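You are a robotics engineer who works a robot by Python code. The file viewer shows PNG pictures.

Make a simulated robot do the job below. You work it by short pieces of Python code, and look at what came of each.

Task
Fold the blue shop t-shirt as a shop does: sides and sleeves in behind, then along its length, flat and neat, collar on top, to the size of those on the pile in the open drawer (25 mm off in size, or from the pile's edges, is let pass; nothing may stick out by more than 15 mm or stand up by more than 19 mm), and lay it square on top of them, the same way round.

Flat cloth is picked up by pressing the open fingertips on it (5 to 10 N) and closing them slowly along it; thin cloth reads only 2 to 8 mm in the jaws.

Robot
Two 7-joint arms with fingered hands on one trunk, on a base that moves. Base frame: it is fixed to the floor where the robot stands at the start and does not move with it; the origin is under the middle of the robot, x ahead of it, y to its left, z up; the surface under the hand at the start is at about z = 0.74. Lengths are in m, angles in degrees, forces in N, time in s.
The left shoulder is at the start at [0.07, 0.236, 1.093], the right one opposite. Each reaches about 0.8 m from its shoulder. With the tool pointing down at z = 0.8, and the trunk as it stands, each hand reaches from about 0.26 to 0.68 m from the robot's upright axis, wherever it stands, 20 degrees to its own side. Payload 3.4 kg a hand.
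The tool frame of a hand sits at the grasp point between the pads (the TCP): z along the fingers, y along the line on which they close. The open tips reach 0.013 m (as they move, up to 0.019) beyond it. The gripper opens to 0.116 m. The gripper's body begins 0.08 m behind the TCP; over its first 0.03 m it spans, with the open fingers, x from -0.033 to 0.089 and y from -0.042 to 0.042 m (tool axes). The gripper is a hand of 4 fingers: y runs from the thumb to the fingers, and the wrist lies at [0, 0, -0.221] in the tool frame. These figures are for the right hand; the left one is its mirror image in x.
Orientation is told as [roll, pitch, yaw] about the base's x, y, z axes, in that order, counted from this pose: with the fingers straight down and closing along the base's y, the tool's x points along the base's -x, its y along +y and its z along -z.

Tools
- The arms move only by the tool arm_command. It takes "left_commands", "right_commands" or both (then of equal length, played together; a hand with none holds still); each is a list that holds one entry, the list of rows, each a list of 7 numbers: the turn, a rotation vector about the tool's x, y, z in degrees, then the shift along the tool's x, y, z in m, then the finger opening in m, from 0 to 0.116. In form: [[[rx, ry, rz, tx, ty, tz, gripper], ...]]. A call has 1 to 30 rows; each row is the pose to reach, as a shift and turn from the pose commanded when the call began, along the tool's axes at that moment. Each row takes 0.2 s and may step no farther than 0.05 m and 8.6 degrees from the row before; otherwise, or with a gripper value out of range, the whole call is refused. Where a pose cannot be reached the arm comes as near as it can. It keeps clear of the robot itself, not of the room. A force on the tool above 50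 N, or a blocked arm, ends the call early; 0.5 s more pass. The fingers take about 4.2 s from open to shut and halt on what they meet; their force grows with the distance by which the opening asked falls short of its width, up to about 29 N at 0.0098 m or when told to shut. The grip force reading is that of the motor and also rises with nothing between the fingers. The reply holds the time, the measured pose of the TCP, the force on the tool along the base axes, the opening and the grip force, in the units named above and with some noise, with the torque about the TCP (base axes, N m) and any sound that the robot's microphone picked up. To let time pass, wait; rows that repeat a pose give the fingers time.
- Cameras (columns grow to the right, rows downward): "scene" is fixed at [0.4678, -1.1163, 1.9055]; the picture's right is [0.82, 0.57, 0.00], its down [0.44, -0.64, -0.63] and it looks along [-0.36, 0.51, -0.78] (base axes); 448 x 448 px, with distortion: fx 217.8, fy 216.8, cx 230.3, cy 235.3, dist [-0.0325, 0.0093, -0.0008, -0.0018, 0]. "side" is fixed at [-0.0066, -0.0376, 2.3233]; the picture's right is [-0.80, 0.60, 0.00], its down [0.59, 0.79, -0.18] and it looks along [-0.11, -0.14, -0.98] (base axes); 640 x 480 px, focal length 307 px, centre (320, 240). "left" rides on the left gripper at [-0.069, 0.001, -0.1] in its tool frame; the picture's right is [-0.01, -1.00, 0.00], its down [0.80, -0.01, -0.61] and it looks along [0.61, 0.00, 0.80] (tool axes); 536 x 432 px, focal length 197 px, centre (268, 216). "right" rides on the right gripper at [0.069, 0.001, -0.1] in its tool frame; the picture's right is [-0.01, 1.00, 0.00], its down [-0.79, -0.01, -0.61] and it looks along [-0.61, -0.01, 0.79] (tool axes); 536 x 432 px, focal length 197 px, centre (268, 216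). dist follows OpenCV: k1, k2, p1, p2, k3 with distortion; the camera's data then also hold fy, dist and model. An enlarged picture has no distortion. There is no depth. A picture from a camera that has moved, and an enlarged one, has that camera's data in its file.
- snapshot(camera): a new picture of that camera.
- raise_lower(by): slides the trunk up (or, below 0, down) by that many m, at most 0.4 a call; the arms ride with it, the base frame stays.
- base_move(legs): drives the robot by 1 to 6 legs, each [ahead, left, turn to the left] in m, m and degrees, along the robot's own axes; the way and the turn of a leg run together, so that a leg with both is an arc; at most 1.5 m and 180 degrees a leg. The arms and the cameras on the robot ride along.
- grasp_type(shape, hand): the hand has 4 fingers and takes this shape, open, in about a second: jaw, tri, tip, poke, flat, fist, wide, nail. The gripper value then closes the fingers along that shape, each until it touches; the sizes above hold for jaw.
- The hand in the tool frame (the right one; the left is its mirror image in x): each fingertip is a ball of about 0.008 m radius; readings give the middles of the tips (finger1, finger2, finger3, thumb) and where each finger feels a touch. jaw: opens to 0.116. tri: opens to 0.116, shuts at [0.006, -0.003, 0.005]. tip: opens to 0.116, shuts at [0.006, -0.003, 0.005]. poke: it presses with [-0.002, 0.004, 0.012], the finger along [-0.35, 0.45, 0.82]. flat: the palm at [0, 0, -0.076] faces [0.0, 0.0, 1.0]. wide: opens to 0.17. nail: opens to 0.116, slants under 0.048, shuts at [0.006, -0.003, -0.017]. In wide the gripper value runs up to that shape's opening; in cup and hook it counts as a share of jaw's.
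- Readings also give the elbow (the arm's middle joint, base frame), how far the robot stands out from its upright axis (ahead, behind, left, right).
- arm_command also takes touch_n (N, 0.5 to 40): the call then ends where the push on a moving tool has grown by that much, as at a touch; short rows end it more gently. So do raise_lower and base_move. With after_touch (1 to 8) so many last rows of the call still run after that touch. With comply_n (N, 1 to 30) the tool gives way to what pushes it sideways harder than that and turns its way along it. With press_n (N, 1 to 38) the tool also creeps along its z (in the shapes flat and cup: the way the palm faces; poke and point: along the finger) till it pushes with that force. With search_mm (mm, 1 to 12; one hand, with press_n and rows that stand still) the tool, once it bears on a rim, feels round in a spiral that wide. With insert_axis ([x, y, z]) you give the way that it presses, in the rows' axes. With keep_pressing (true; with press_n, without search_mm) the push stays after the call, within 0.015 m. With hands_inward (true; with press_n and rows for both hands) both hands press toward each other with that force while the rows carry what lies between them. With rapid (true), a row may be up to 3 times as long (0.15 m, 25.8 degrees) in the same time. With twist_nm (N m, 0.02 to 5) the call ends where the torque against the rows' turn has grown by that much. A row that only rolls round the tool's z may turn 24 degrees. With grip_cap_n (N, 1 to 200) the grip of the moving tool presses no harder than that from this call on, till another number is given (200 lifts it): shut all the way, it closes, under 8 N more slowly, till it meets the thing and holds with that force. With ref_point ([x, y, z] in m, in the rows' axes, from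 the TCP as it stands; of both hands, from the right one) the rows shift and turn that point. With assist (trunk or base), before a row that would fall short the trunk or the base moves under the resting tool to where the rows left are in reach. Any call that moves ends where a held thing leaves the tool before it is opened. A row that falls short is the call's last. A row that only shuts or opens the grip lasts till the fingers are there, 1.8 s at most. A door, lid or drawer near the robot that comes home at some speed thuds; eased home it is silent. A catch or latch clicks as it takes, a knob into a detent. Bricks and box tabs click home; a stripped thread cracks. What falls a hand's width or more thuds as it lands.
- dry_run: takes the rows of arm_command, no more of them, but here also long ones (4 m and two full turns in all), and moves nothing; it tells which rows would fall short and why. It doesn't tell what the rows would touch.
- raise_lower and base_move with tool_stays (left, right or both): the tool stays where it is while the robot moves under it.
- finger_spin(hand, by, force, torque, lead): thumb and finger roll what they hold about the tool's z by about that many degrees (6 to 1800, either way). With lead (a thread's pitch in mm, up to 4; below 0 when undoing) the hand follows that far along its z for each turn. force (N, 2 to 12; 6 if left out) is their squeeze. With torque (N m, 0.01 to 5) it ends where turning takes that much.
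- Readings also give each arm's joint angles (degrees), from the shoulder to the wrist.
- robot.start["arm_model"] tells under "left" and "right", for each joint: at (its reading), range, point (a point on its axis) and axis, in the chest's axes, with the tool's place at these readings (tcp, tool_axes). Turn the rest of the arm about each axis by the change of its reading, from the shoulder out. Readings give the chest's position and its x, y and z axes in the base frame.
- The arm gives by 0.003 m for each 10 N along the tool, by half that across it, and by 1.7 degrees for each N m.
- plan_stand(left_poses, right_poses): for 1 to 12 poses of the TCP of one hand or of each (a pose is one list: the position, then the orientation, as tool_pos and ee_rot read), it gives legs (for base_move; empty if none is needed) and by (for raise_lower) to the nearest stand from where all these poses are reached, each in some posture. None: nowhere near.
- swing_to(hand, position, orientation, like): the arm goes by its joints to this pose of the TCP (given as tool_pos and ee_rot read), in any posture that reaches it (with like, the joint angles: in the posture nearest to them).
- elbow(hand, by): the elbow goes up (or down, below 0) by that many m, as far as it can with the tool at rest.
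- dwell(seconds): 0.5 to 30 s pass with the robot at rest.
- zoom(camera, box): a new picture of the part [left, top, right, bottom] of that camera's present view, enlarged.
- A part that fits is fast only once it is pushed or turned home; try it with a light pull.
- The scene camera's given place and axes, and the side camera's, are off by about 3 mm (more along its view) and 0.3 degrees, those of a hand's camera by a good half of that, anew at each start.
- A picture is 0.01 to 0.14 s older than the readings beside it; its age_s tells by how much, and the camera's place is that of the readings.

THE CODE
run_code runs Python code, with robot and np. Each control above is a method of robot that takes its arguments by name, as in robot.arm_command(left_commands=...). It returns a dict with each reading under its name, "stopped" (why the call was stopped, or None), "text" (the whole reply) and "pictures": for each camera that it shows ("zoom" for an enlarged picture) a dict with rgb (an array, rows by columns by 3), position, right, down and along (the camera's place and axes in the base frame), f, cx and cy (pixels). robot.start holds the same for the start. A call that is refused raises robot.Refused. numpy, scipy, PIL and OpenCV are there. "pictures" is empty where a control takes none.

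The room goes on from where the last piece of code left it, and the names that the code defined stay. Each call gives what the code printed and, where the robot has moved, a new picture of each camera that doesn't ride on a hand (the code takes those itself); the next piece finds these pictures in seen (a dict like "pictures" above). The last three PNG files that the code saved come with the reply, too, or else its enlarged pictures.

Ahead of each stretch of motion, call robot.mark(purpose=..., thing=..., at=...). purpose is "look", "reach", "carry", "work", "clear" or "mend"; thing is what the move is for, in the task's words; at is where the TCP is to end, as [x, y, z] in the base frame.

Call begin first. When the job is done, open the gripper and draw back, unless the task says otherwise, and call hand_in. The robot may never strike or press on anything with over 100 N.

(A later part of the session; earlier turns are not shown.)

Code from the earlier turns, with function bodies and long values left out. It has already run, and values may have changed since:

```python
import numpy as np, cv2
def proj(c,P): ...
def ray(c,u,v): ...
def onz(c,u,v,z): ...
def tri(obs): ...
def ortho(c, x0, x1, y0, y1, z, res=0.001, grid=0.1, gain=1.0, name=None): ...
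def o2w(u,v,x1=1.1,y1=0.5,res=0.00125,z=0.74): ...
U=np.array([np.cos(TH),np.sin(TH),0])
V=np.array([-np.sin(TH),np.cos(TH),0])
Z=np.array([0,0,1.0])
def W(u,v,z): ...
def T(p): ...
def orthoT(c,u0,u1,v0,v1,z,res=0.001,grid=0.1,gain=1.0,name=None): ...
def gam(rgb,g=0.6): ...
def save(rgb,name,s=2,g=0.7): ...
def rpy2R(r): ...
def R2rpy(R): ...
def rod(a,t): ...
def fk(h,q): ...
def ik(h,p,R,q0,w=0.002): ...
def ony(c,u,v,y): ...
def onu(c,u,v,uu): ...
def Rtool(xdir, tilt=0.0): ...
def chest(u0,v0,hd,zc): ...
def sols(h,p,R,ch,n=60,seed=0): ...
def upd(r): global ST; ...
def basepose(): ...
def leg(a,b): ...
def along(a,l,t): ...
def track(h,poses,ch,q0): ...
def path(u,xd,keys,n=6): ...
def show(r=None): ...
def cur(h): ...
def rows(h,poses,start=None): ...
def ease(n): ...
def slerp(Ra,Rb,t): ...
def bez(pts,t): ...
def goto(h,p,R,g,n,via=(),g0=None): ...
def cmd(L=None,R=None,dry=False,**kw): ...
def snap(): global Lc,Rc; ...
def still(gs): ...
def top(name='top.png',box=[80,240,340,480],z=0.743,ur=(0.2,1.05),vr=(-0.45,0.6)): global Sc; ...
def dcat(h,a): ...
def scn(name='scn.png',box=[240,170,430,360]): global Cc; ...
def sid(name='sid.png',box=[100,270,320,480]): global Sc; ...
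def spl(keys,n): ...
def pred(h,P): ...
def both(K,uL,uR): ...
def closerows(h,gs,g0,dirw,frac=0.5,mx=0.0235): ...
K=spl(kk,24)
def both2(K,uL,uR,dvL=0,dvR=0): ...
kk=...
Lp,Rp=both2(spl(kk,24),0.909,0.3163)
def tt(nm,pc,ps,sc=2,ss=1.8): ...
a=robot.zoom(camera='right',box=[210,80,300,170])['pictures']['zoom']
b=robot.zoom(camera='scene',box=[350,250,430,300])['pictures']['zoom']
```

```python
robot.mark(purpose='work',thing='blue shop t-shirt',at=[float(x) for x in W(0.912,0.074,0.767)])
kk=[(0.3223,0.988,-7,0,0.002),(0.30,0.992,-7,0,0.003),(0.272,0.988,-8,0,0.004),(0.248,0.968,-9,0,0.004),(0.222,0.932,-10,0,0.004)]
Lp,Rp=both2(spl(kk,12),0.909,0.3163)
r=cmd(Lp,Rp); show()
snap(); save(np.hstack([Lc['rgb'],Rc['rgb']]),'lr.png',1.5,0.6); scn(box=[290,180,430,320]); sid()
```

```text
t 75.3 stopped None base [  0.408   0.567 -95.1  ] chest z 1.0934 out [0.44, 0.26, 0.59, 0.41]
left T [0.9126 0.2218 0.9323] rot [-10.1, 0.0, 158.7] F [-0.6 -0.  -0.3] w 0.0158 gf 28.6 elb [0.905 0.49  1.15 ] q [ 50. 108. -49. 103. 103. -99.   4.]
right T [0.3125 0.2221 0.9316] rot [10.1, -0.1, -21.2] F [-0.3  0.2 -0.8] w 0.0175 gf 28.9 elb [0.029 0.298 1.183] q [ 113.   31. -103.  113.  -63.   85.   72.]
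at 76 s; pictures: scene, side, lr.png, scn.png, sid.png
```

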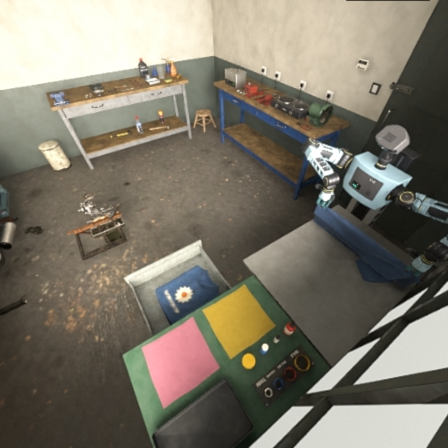

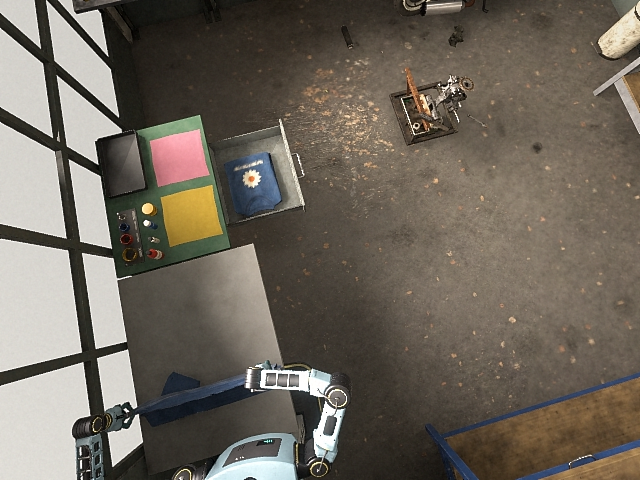

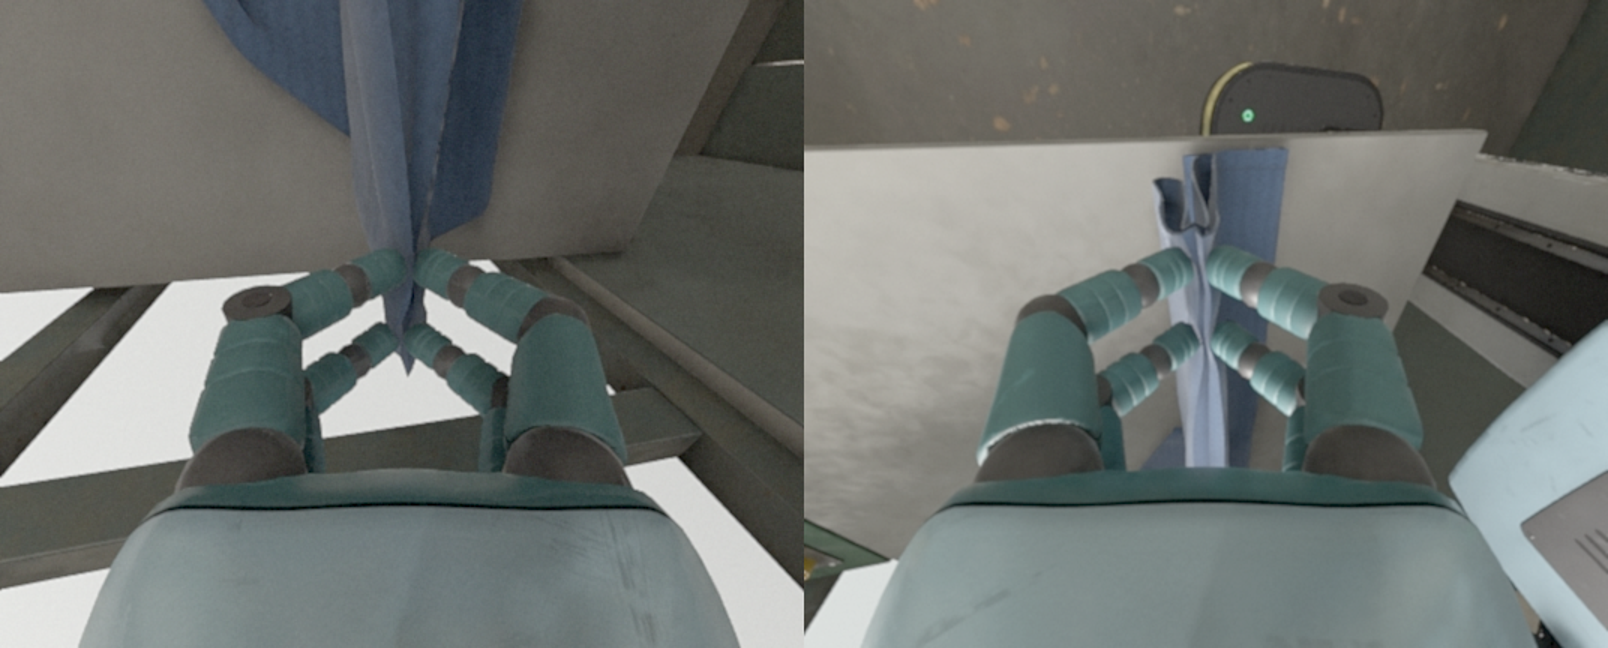

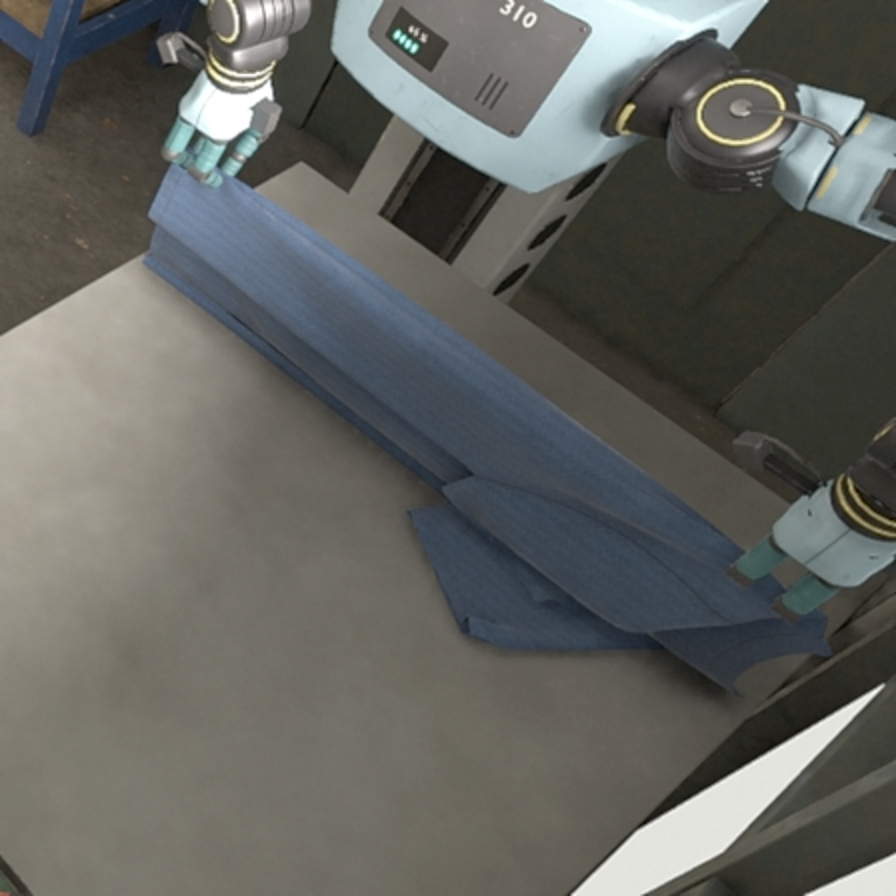

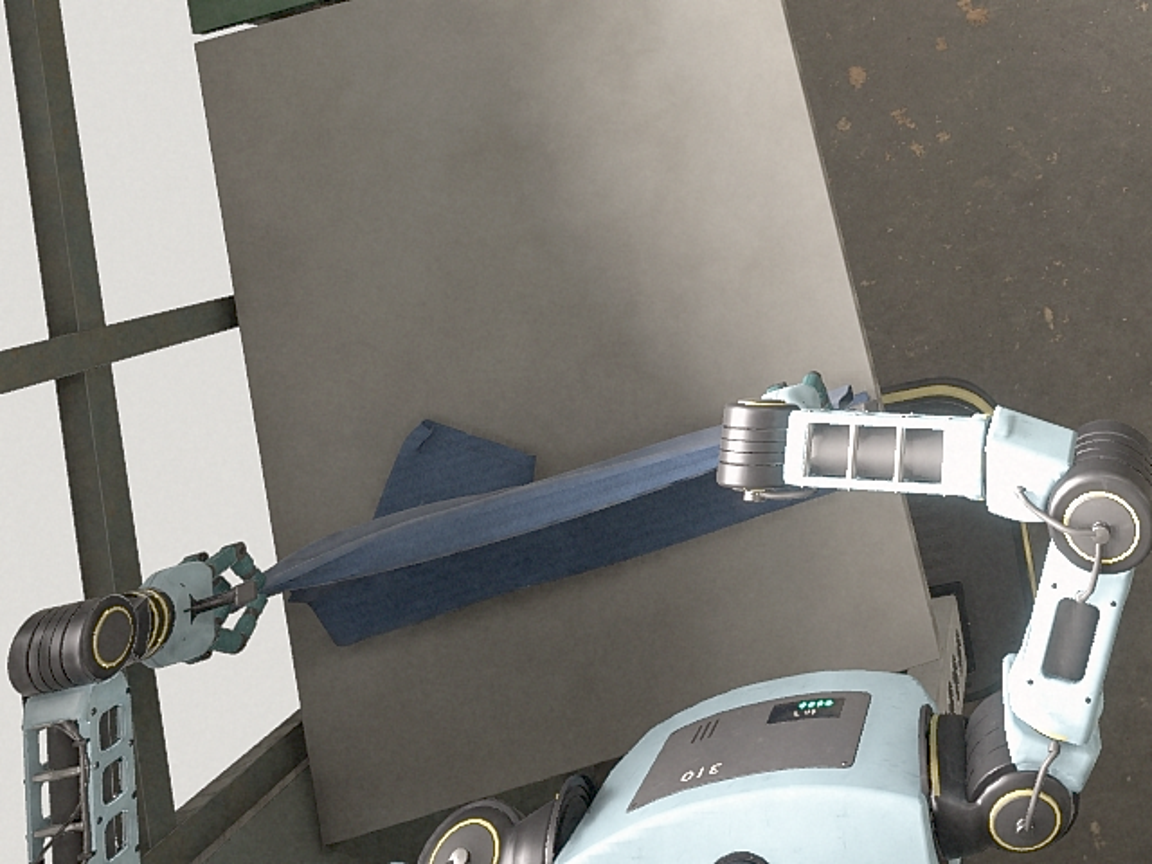

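```python
b=robot.zoom(camera='scene',box=[350,250,410,295])['pictures']['zoom']; save(b['rgb'],'c.png',2.5,0.45)
a=robot.zoom(camera='right',box=[215,85,335,175])['pictures']['zoom']; save(a['rgb'],'r.png',1.6,0.8)
print(T(onz(Cc,540/2,598/2,0.745)))
```

```text
[0.8148 0.2113 0.745 ]
at 76 s; pictures: c.png, r.png
```

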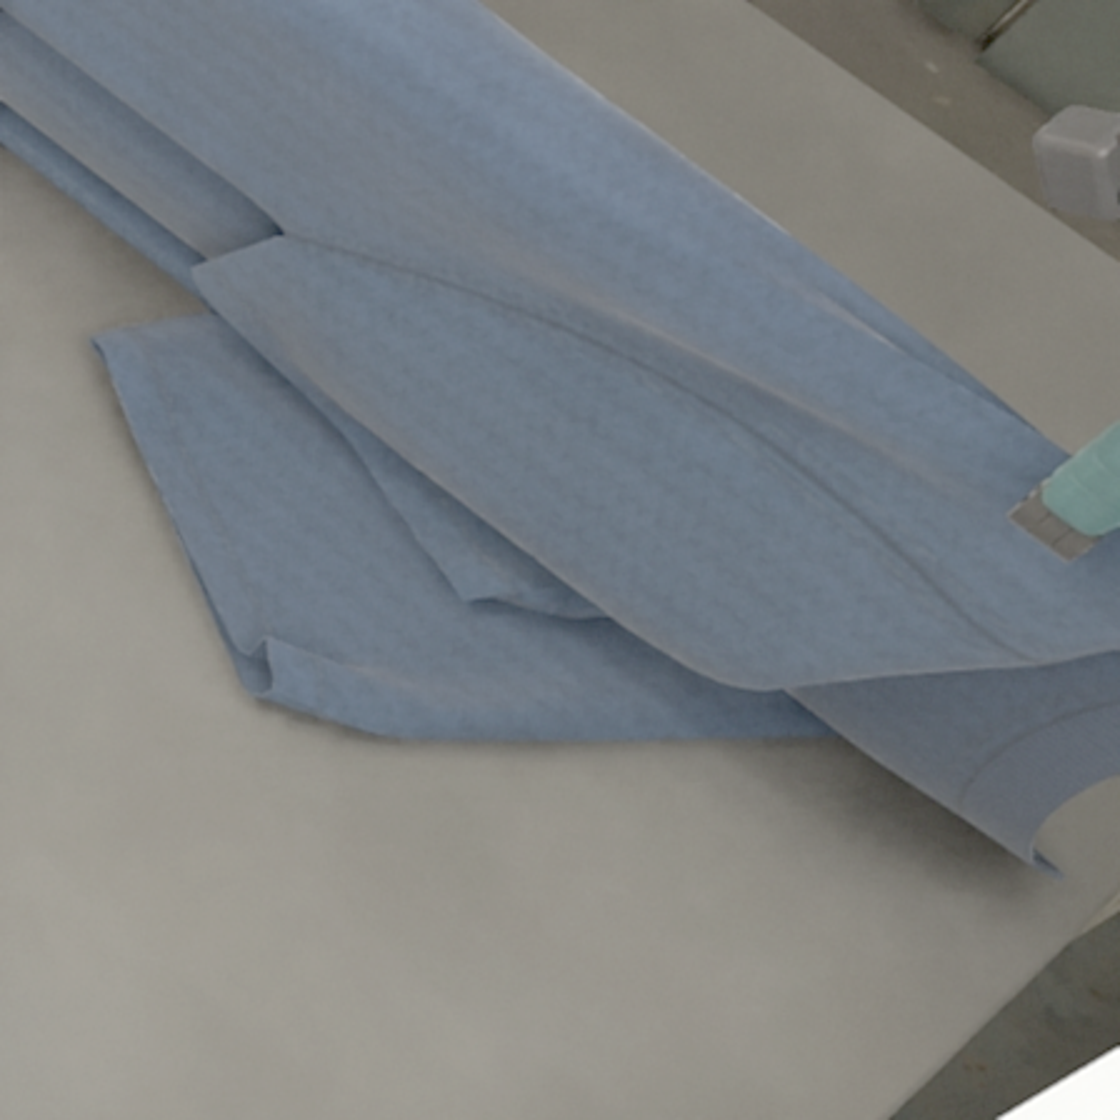

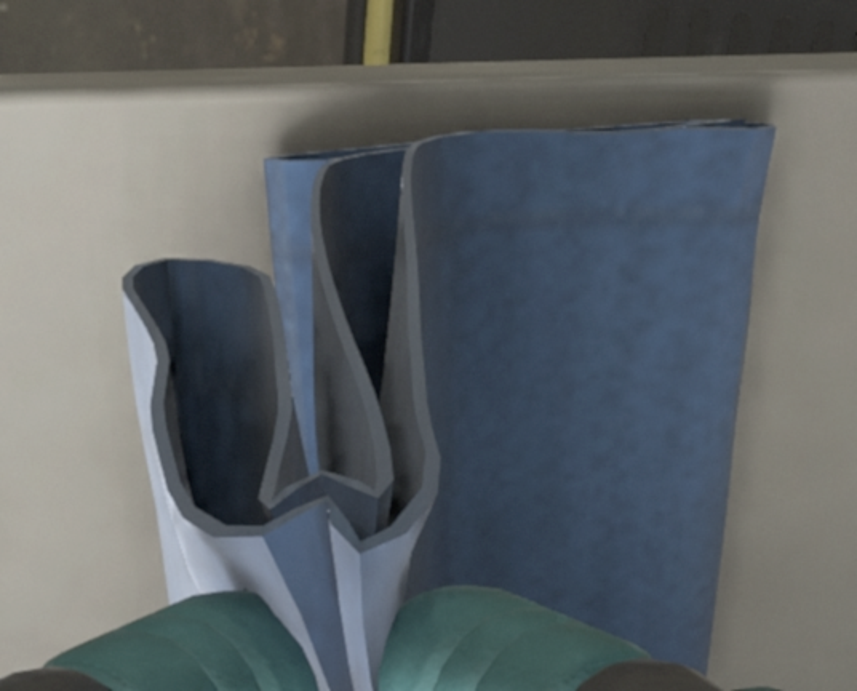

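```python
kk=[(0.222,0.932,-10,0,0.004),(0.202,0.897,-11,0,0.004),(0.184,0.869,-12,0,0.004),(0.138,0.848,-14,0,0.004),(0.098,0.808,-16,0,0.004),(0.068,0.766,-17,0,0.003)]
Lp,Rp=both2(spl(kk,20),0.909,0.3163)
print(cmd(Lp,Rp,dry=True)['text']); pred('left',Lp); pred('right',Rp)
r=cmd(Lp,Rp); show()
snap(); save(np.hstack([Lc['rgb'],Rc['rgb']]),'lr.png',1.5,0.6); scn(box=[280,190,420,330]); top();
```

```text
every row is in reach
left fingertips at the last pose, as now bent (base frame): [[0.854, -0.266, 0.764], [0.888, -0.282, 0.761], [0.895, -0.266, 0.766], [0.861, -0.251, 0.767]]
right fingertips at the last pose, as now bent (base frame): [[0.302, -0.036, 0.767], [0.338, -0.048, 0.766], [0.332, -0.064, 0.762], [0.296, -0.053, 0.761]]
left elbow u max 0.911 err 0.0 last q [  61.   54.  -55.   42.   68. -101.  -11.] [0.829 0.294 1.018]
right elbow u max 0.152 err 0.0 last q [  86.    4. -111.   49.  -68.   85.   37.] [0.152 0.247 1.067]
t 80.6 stopped None base [  0.408   0.567 -95.1  ] chest z 1.0934 out [0.63, 0.26, 0.6, 0.3]
left T [0.9109 0.0675 0.7658] rot [-17.1, -0.1, 158.4] F [ 0.1  0.1 -0.3] w 0.0158 gf 28.6 elb [0.83  0.298 1.016] q [  58.   54.  -52.   44.   66. -102.  -11.]
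right T [0.3136 0.0682 0.7657] rot [17.1, 0.0, -21.4] F [-0.7  0.1  0.5] w 0.0172 gf 29.3 elb [0.146 0.246 1.067] q [  86.    5. -110.   51.  -69.   85.   38.]
at 81 s; pictures: scene, side, lr.png, scn.png, top.png
```

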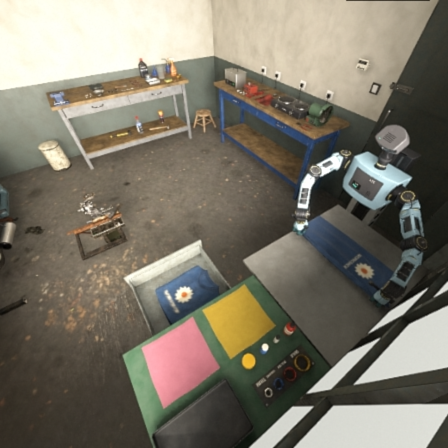

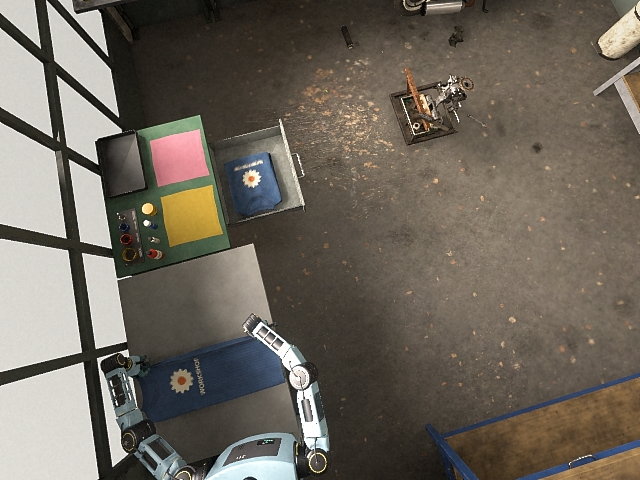

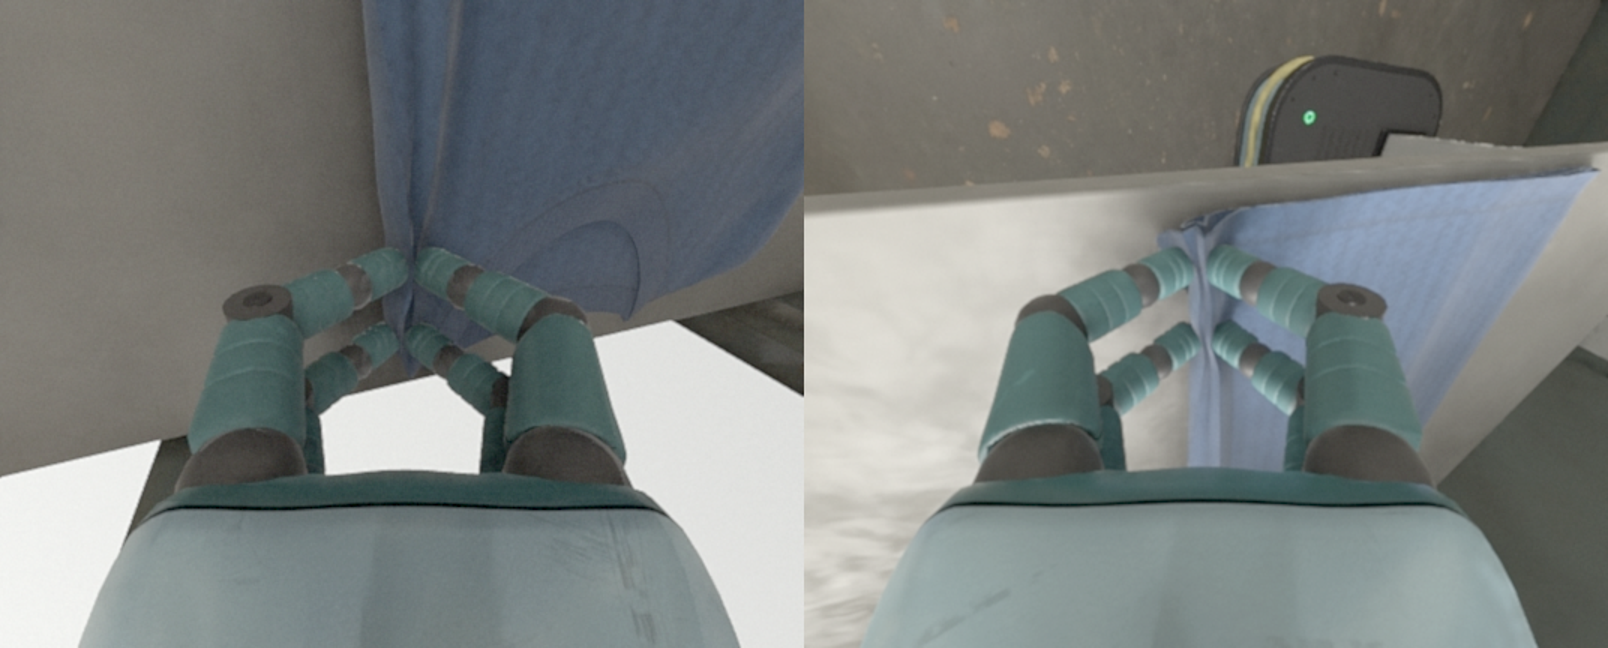

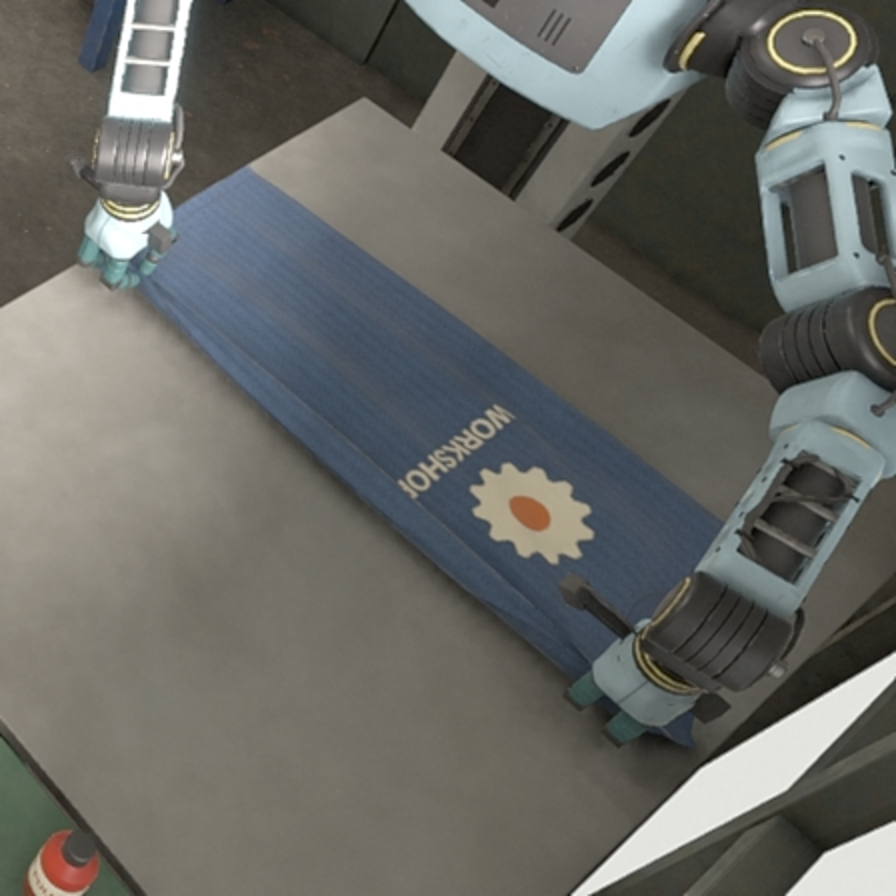

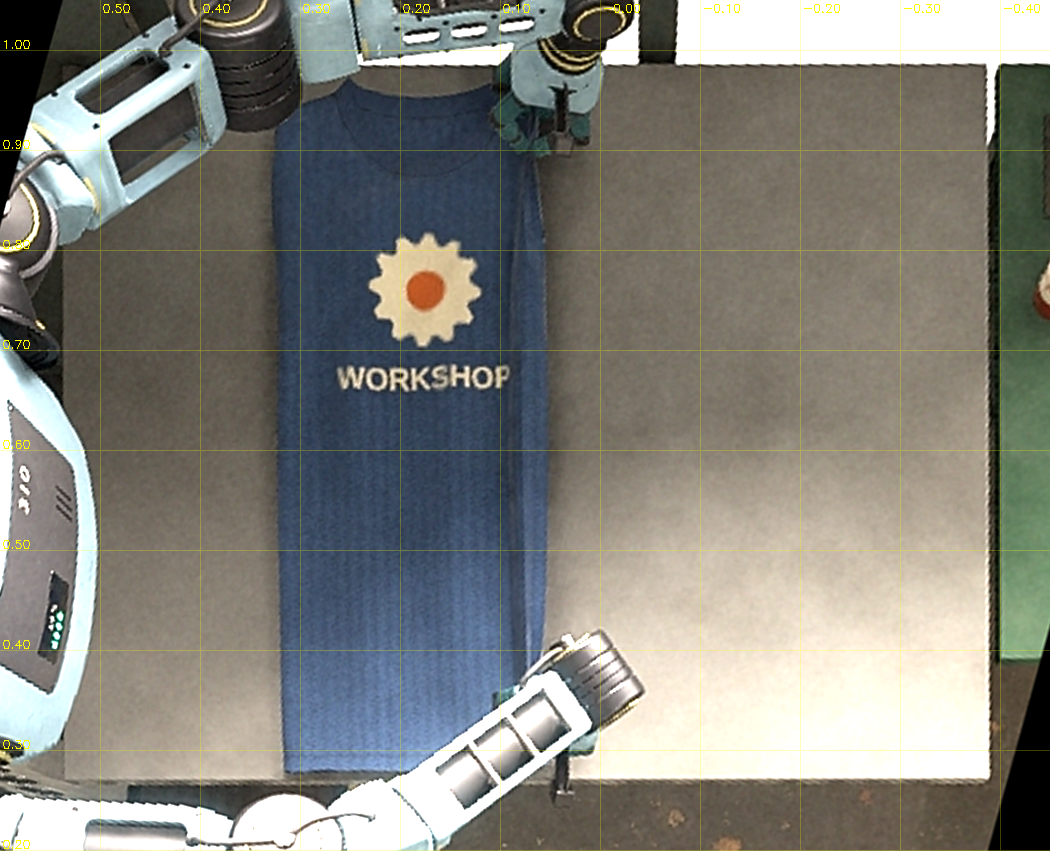

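```python
robot.mark(purpose='clear',thing='blue shop t-shirt',at=[float(x) for x in W(0.912,0.045,0.81)])
K=[(0.0675,0.766,-17,0.022),(0.067,0.766,-17,0.028),(0.0665,0.7665,-16,0.034),(0.066,0.767,-15,0.040),(0.065,0.768,-14,0.046),(0.064,0.769,-13,0.052),(0.062,0.772,-11,0.056),(0.06,0.779,-9,0.056),(0.057,0.79,-6,0.056),(0.052,0.803,-3,0.056),(0.045,0.81,0,0.056)]
Lp,Rp=both(K,0.911,0.314)
r=cmd(Lp,Rp); show()
snap(); save(np.hstack([Lc['rgb'],Rc['rgb']]),'lr.png',1.5,0.6); scn(box=[280,190,420,330]); top();
```

```text
t 84.1 stopped None base [  0.408   0.567 -95.1  ] chest z 1.0946 out [0.6, 0.26, 0.59, 0.35]
left T [0.9111 0.0455 0.8105] rot [0.0, -0.2, 158.8] F [ 0.6  0.3 -0.1] w 0.0554 gf 0.1 elb [0.873 0.351 1.033] q [ 49.  68. -44.  68.  74. -91.  -2.]
right T [0.314  0.0453 0.8102] rot [0.0, -0.1, -21.3] F [-0.5  0.5  0. ] w 0.0554 gf 0.0 elb [0.102 0.252 1.118] q [  97.   14. -112.   74.  -77.   72.   51.]
at 84 s; pictures: scene, side, lr.png, scn.png, top.png
```

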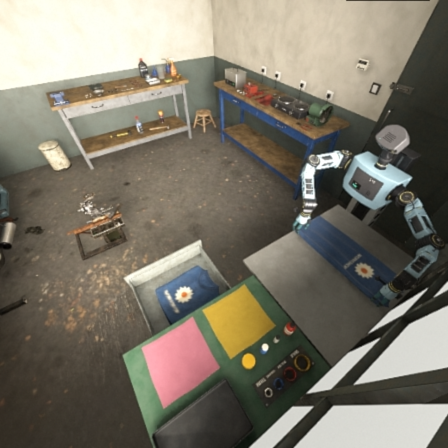

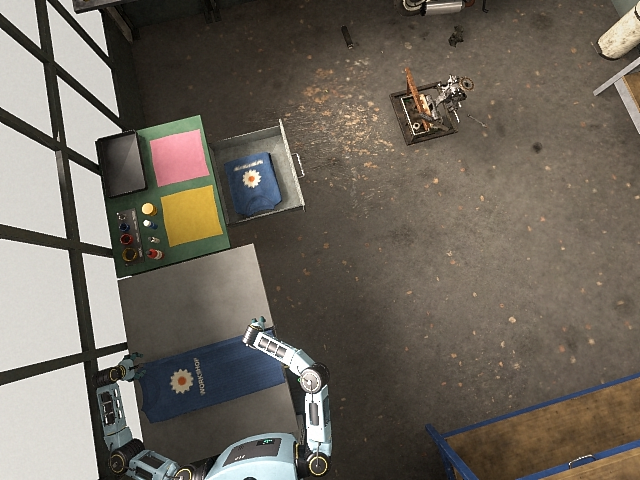

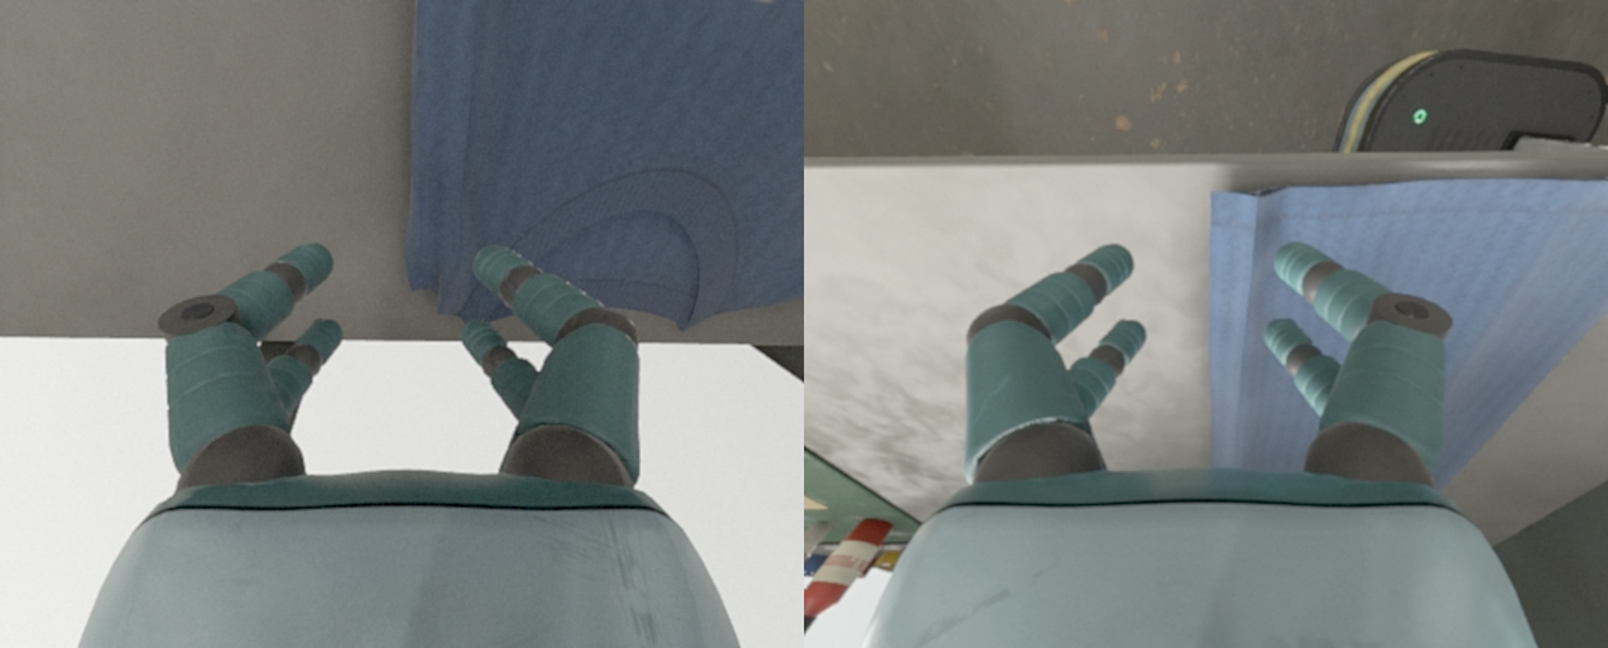

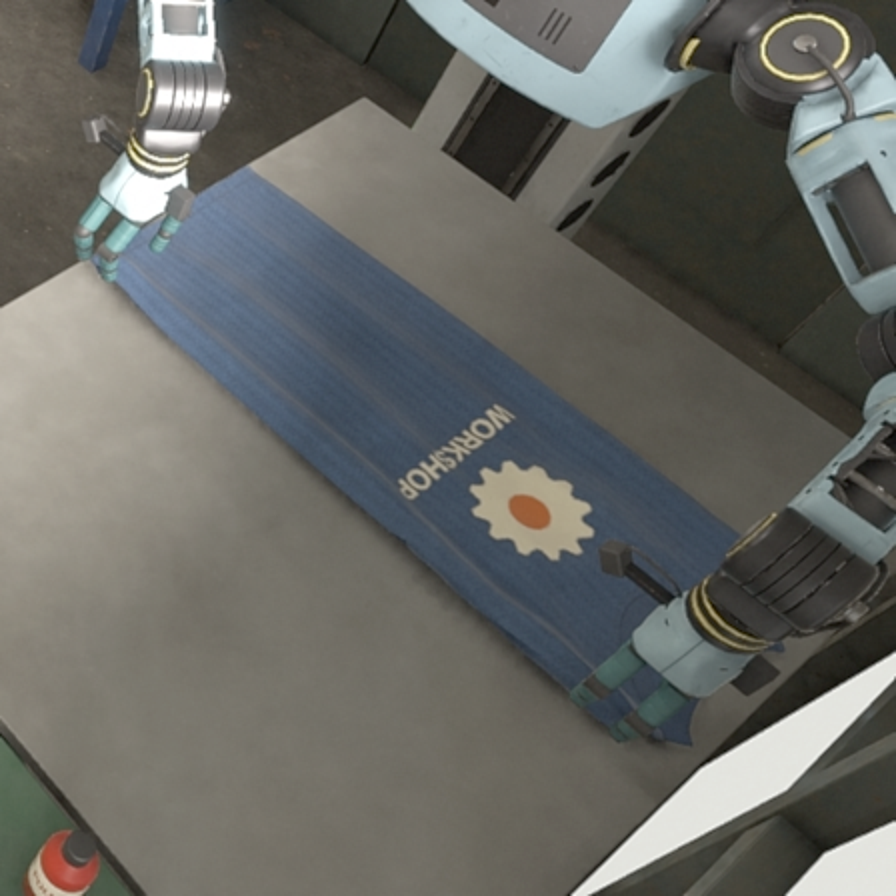

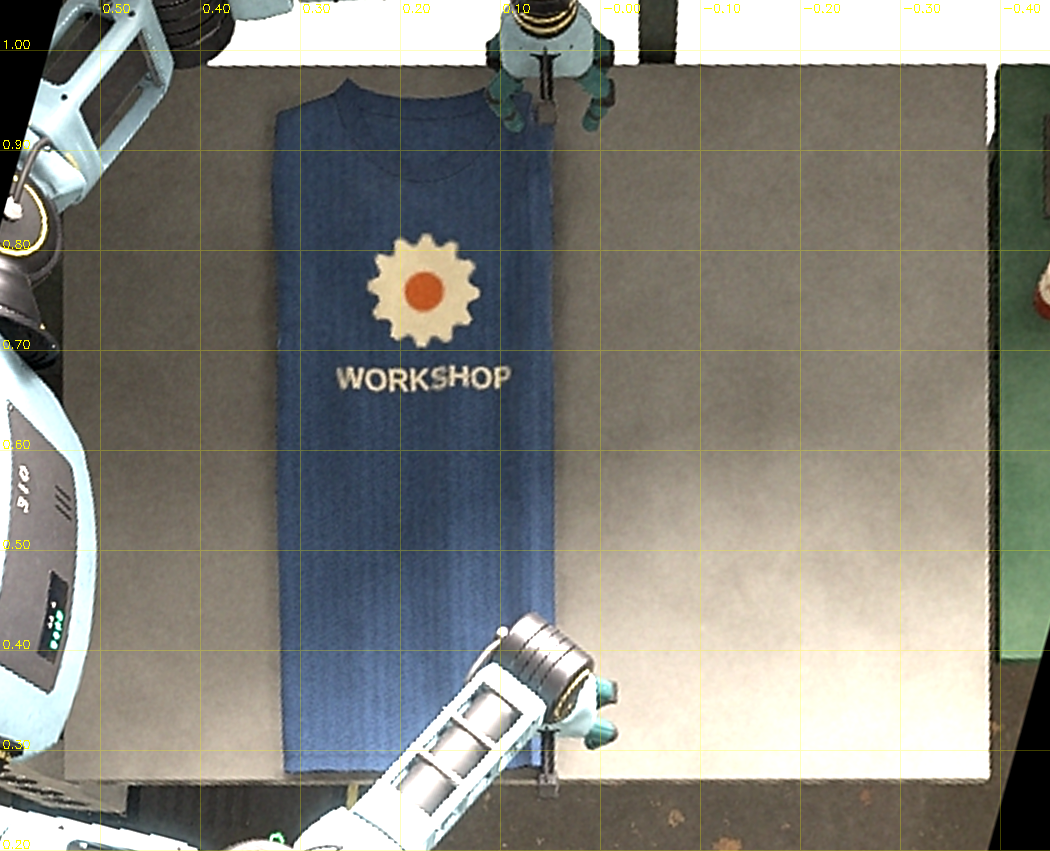

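```python
print([T(onz(Lc,x/1.5,y/1.5,0.762)) for x,y in [(440,312),(468,300),(445,230),(470,200)]])
print([T(onz(Rc,x/1.5,y/1.5,0.763)) for x,y in [(454,198),(450,280),(445,400)]])
a=robot.zoom(camera='left',box=[240,100,380,230])['pictures']['zoom']; b=robot.zoom(camera='right',box=[240,90,380,220])['pictures']['zoom']; save(np.hstack([gam(a['rgb'],0.6),b['rgb']]),'r.png',1.5,0.9)
```

```text
[array([0.9469, 0.0691, 0.762 ]), array([0.938, 0.085, 0.762]), array([0.8959, 0.0671, 0.762 ]), array([0.8812, 0.0777, 0.762 ])]
[array([0.2839, 0.0702, 0.763 ]), array([0.3281, 0.0723, 0.763 ]), array([0.435, 0.078, 0.763])]
at 84 s; pictures: r.png
```

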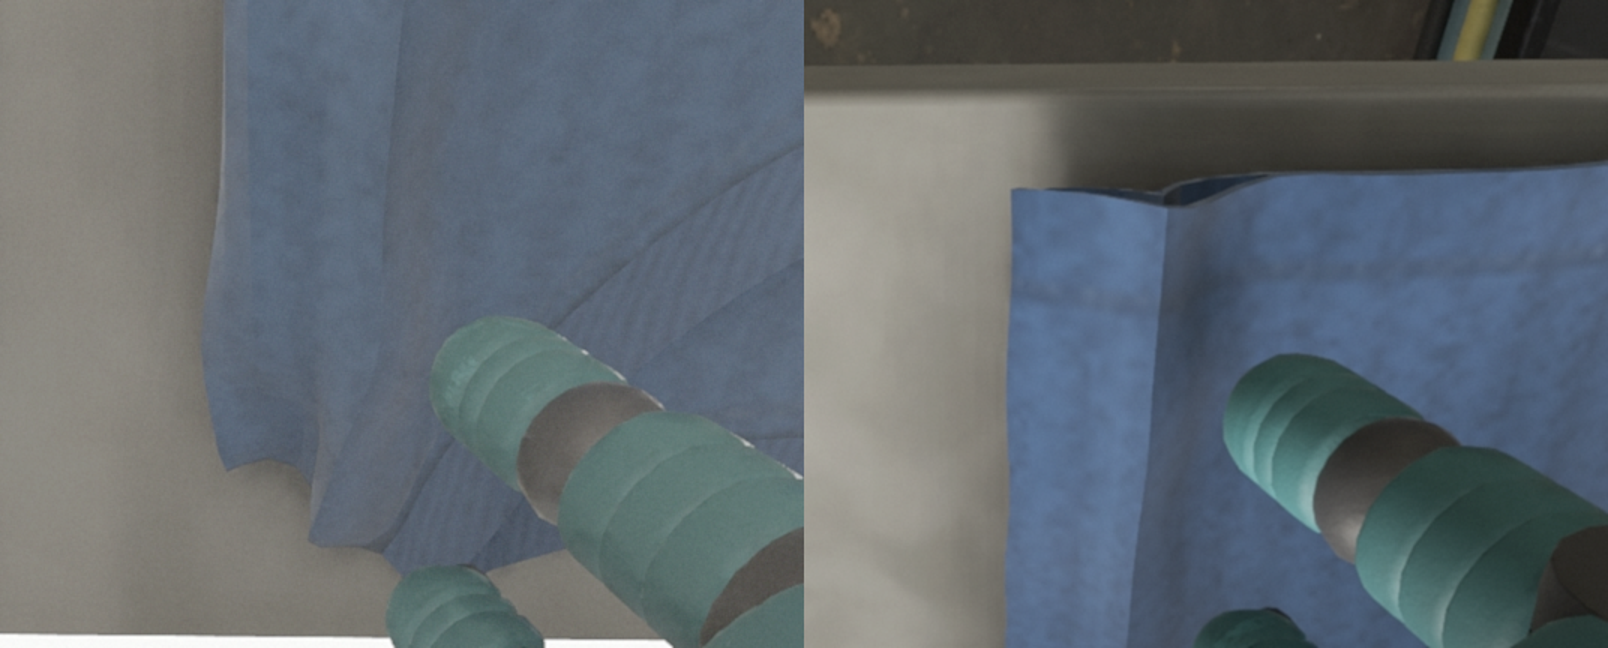

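```python
robot.mark(purpose='work',thing='blue shop t-shirt',at=[float(x) for x in W(0.917,0.037,0.757)])
Lp=goto('left',W(0.917,0.038,0.762),Rtool(1),0.056,6,via=[W(0.917,0.038,0.79)])
Rp=goto('right',W(0.313,0.036,0.762),Rtool(-1),0.056,6,via=[W(0.313,0.036,0.79)])
r=cmd(Lp,Rp)
r=upd(robot.arm_command(left_commands=still([0.056]*5),right_commands=still([0.056]*5),press_n=8)); show()
D4=robot.zoom(camera='side',box=[200,110,320,230])['pictures']['zoom']; save(D4['rgb'],'d1.png',2,0.8)
D5=robot.zoom(camera='scene',box=[115,230,235,350])['pictures']['zoom']; save(D5['rgb'],'d2.png',2.4,0.8)
```

```text
t 87.2 stopped None base [  0.408   0.567 -95.1  ] chest z 1.0947 out [0.61, 0.26, 0.6, 0.33]
left T [0.9171 0.0378 0.7575] rot [-0.1, 0.0, 158.7] F [ 1.5 -0.5  6.6] w 0.0554 gf 0.1 elb [0.858 0.337 1.013] q [ 48.  63. -45.  58.  72. -86.  -6.]
right T [0.3125 0.0362 0.7578] rot [0.1, -0.2, -21.3] F [-0.5 -0.9  6.3] w 0.0554 gf 0.0 elb [0.118 0.249 1.086] q [  91.   10. -114.   66.  -79.   68.   48.]
at 87 s; pictures: scene, side, d1.png, d2.png
```

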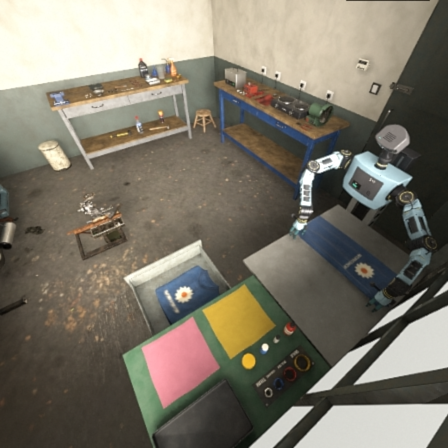

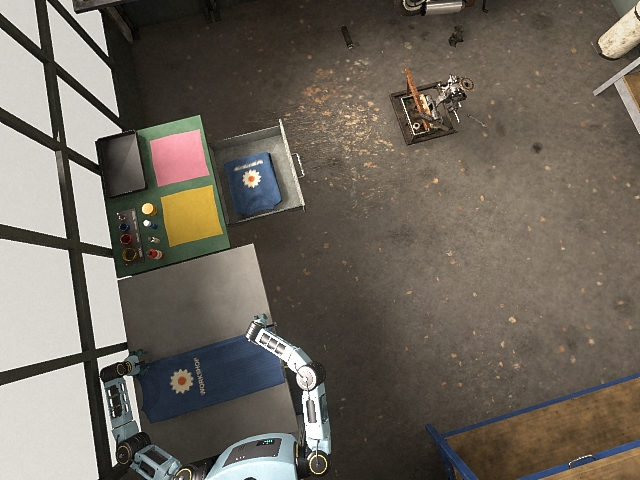

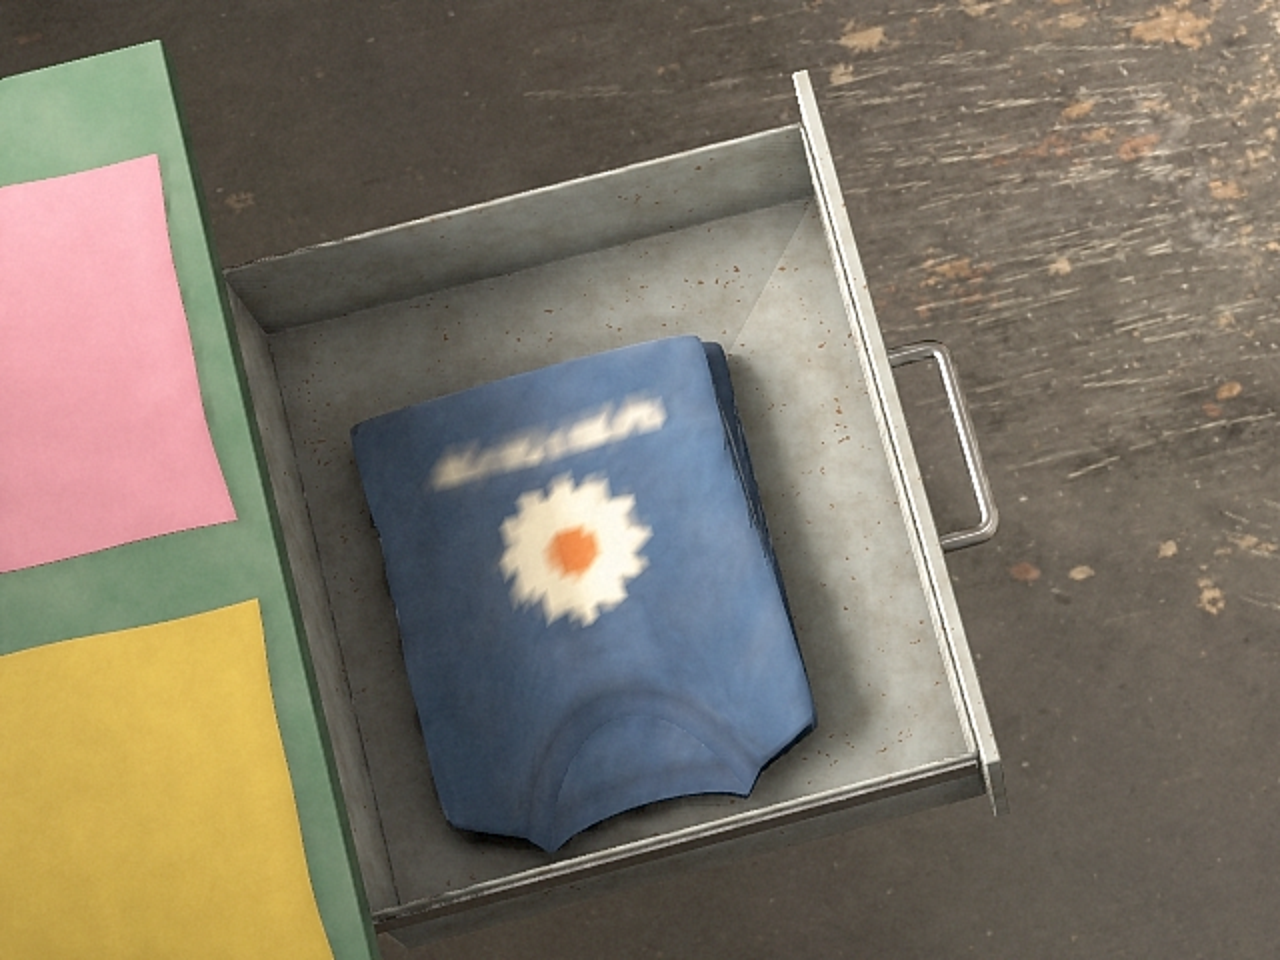

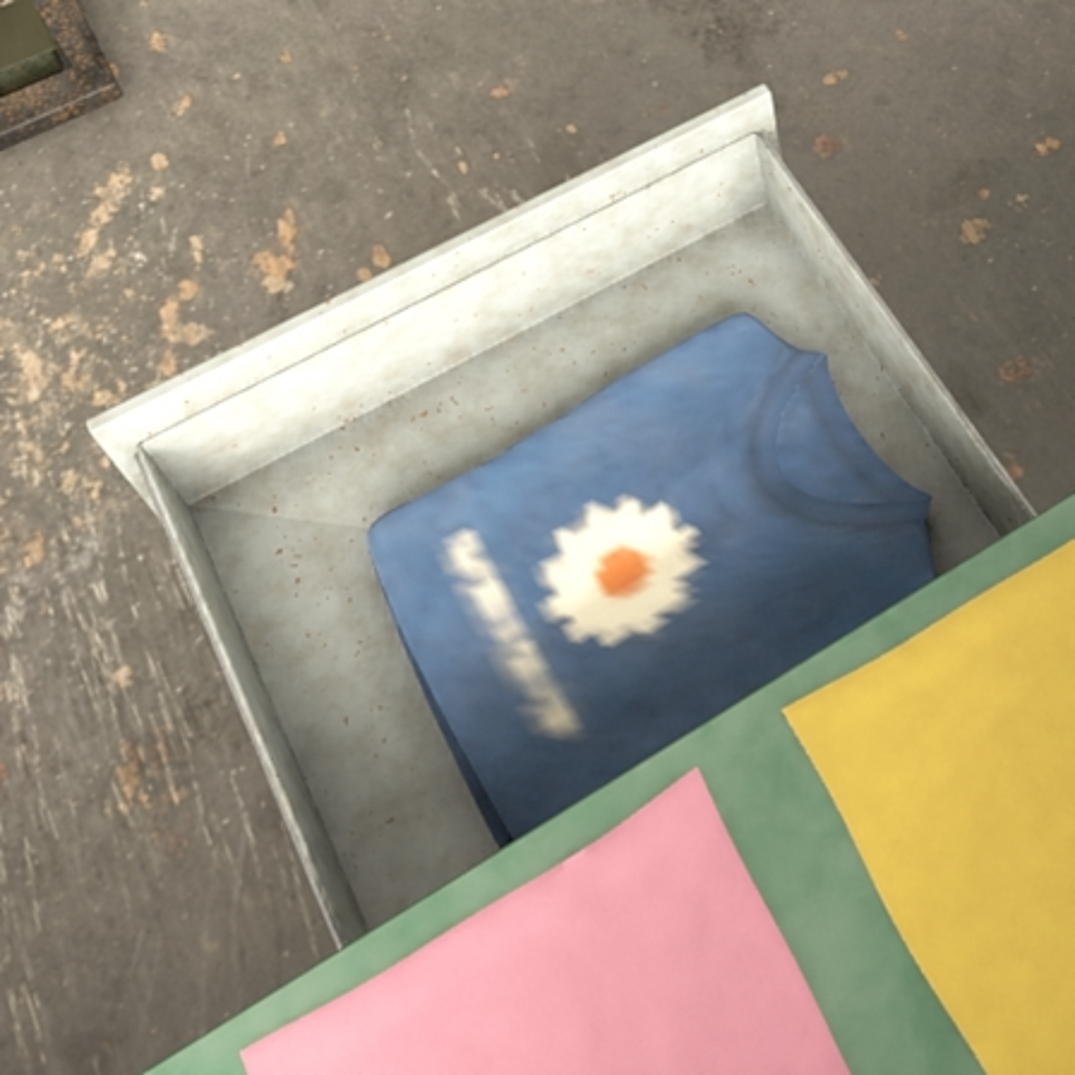

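```python
for nm,ps,pc in [('wall top L',(972,755),(756,135)),('wall top R',(800,127),(140,445)),('floor R',(810,199),(192,505)),('front top L',(1000,762),(765,85)),('front top R',(805,70),(88,422))]:
    p,e=tri([(D4,ps[0]/2,ps[1]/2),(D5,pc[0]/2.4,pc[1]/2.4)]); print(nm,T(p),np.round(e,4))
print('back wall top',T(onz(D4,226/2,272/2,0.645)),'green edge',T(onz(D4,160/2,41/2,0.741)),'handle',T(onz(D4,995/2,525/2,0.6)))
def Rm(h,ang,tilt=0):
    # ang: direction (deg, table frame) of the cameras' side; tilt leans the wrist toward the hem side
    c=np.cos(np.radians(ang))*U+np.sin(np.radians(ang))*V
    x=c if h=='right' else -c
    side=np.cross(Z,c)   # cameras toward +V -> side = -U ; cameras toward -U -> side = -V
    z=-Z*np.cos(np.radians(tilt))-side*np.sin(np.radians(tilt)); return np.stack([x,np.cross(z,x),z],1)
for st in [(0.45,0.62,-70,1.093),(0.48,0.60,-78,1.093),(0.50,0.6,-85,1.093)]:
    ch=chest(*st); print(st)
    for h,v,q0 in (('left',0.272,[80,60,-90,110,90,-70,-30]),('right',0.092,[91,10,-114,66,-79,68,140])):
        s=track(h,[(W(0.615,v,0.757),Rm(h,90))],ch,q0)[0]; print(h,np.round(s[0]),round(s[1],4),np.round(s[3],2))
```

```text
wall top L [-0.0264 -0.5475  0.6725] [0.0003 0.0003]
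wall top R [-0.0274 -1.0397  0.6784] [0. 0.]
floor R [-0.0222 -1.0357  0.5864] [0.0003 0.0003]
front top L [-0.0425 -0.5269  0.7056] [0.0008 0.0008]
front top R [-0.0406 -1.0597  0.7136] [0.0009 0.0009]
back wall top [ 0.4079 -1.06    0.645 ] green edge [ 0.3941 -1.1866  0.741 ] handle [-0.0899 -0.7369  0.6   ]
(0.45, 0.62, -70, 1.093)
left [  80.   25. -100.  106.   77.  -79.  -27.] 0.0 [0.87 0.43 1.04]
right [  89.    3. -114.   53.  -76.   70.  158.] 0.0 [0.36 0.22 1.08]
(0.48, 0.6, -78, 1.093)
left [  78.   32. -100.  117.   74.  -80.  -15.] 0.0 [0.9  0.37 1.04]
right [  88.   -3. -113.   54.  -77.   70.  157.] 0.0 [0.36 0.23 1.08]
(0.5, 0.6, -85, 1.093)
left [  77.   38. -100.  122.   72.  -81.   -8.] 0.0 [0.91 0.34 1.04]
right [  86.  -12. -113.   45.  -77.   72.  150.] 0.0 [0.38 0.26 1.07]
at 87 s; pictures: none, as the robot has not moved
```

```python
robot.mark(purpose='reach',thing='blue shop t-shirt',at=[float(x) for x in W(0.615,0.272,0.82)])
chA=chest(*basepose(),1.093); chB=chest(0.45,0.62,-70,1.093)
def ride(p,R,a,b): return a[0]+a[1]@(b[1].T@(p-b[0])), a[1]@b[1].T@R
pR,RR=ride(W(0.615,0.085,0.82),Rm('right',90),chA,chB); print(T(pR))
Lp=goto('left',W(0.615,0.275,0.82),Rm('left',90),0.06,20,via=[W(0.917,0.038,0.86),W(0.75,0.16,0.85)],g0=0.056)
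Rp=goto('right',pR,RR,0.06,20,via=[W(0.313,0.036,0.84),W(0.32,0.03,0.83)],g0=0.056)
def fixrot(h,P,Rend):
    R0=cur(h)[1]; n=len(P); t=np.clip((np.arange(1,n+1)-2)/(n-2),0,1); return [(p,slerp(R0,Rend,tt_),g) for (p,R,g),tt_ in zip(P,t)]
Lp=fixrot('left',Lp,Rm('left',90)); Rp=fixrot('right',Rp,RR)
print(cmd(Lp,Rp,dry=True)['text']); pred('left',Lp); pred('right',Rp)
```

```text
[0.3306 0.0125 0.82  ]
left hand would fall short: row 18, 19, 20 (row 18: joint 4 at its end (1 is at the shoulder); short by 0.012 m and 3.0 degrees; the last pose is in reach with the trunk moved by 0.1 m; with assist the robot looks for a place from which the rows are in reach)
left fingertips at the last pose, as now bent (base frame): [[0.646, 0.064, 0.81], [0.632, 0.028, 0.81], [0.7, 0.002, 0.81], [0.713, 0.038, 0.81]]
right fingertips at the last pose, as now bent (base frame): [[0.352, -0.121, 0.814], [0.324, -0.148, 0.813], [0.274, -0.096, 0.814], [0.301, -0.07, 0.813]]
left elbow u max 0.908 err 0.0042 last q [   8.   56.  -19.  144.   67. -115.  -26.] [0.853 0.407 0.938]
right elbow u max 0.153 err 0.0 last q [  98.    3. -118.   57.  -67.   73.  157.] [0.153 0.247 1.122]
at 87 s; pictures: scene, side
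```

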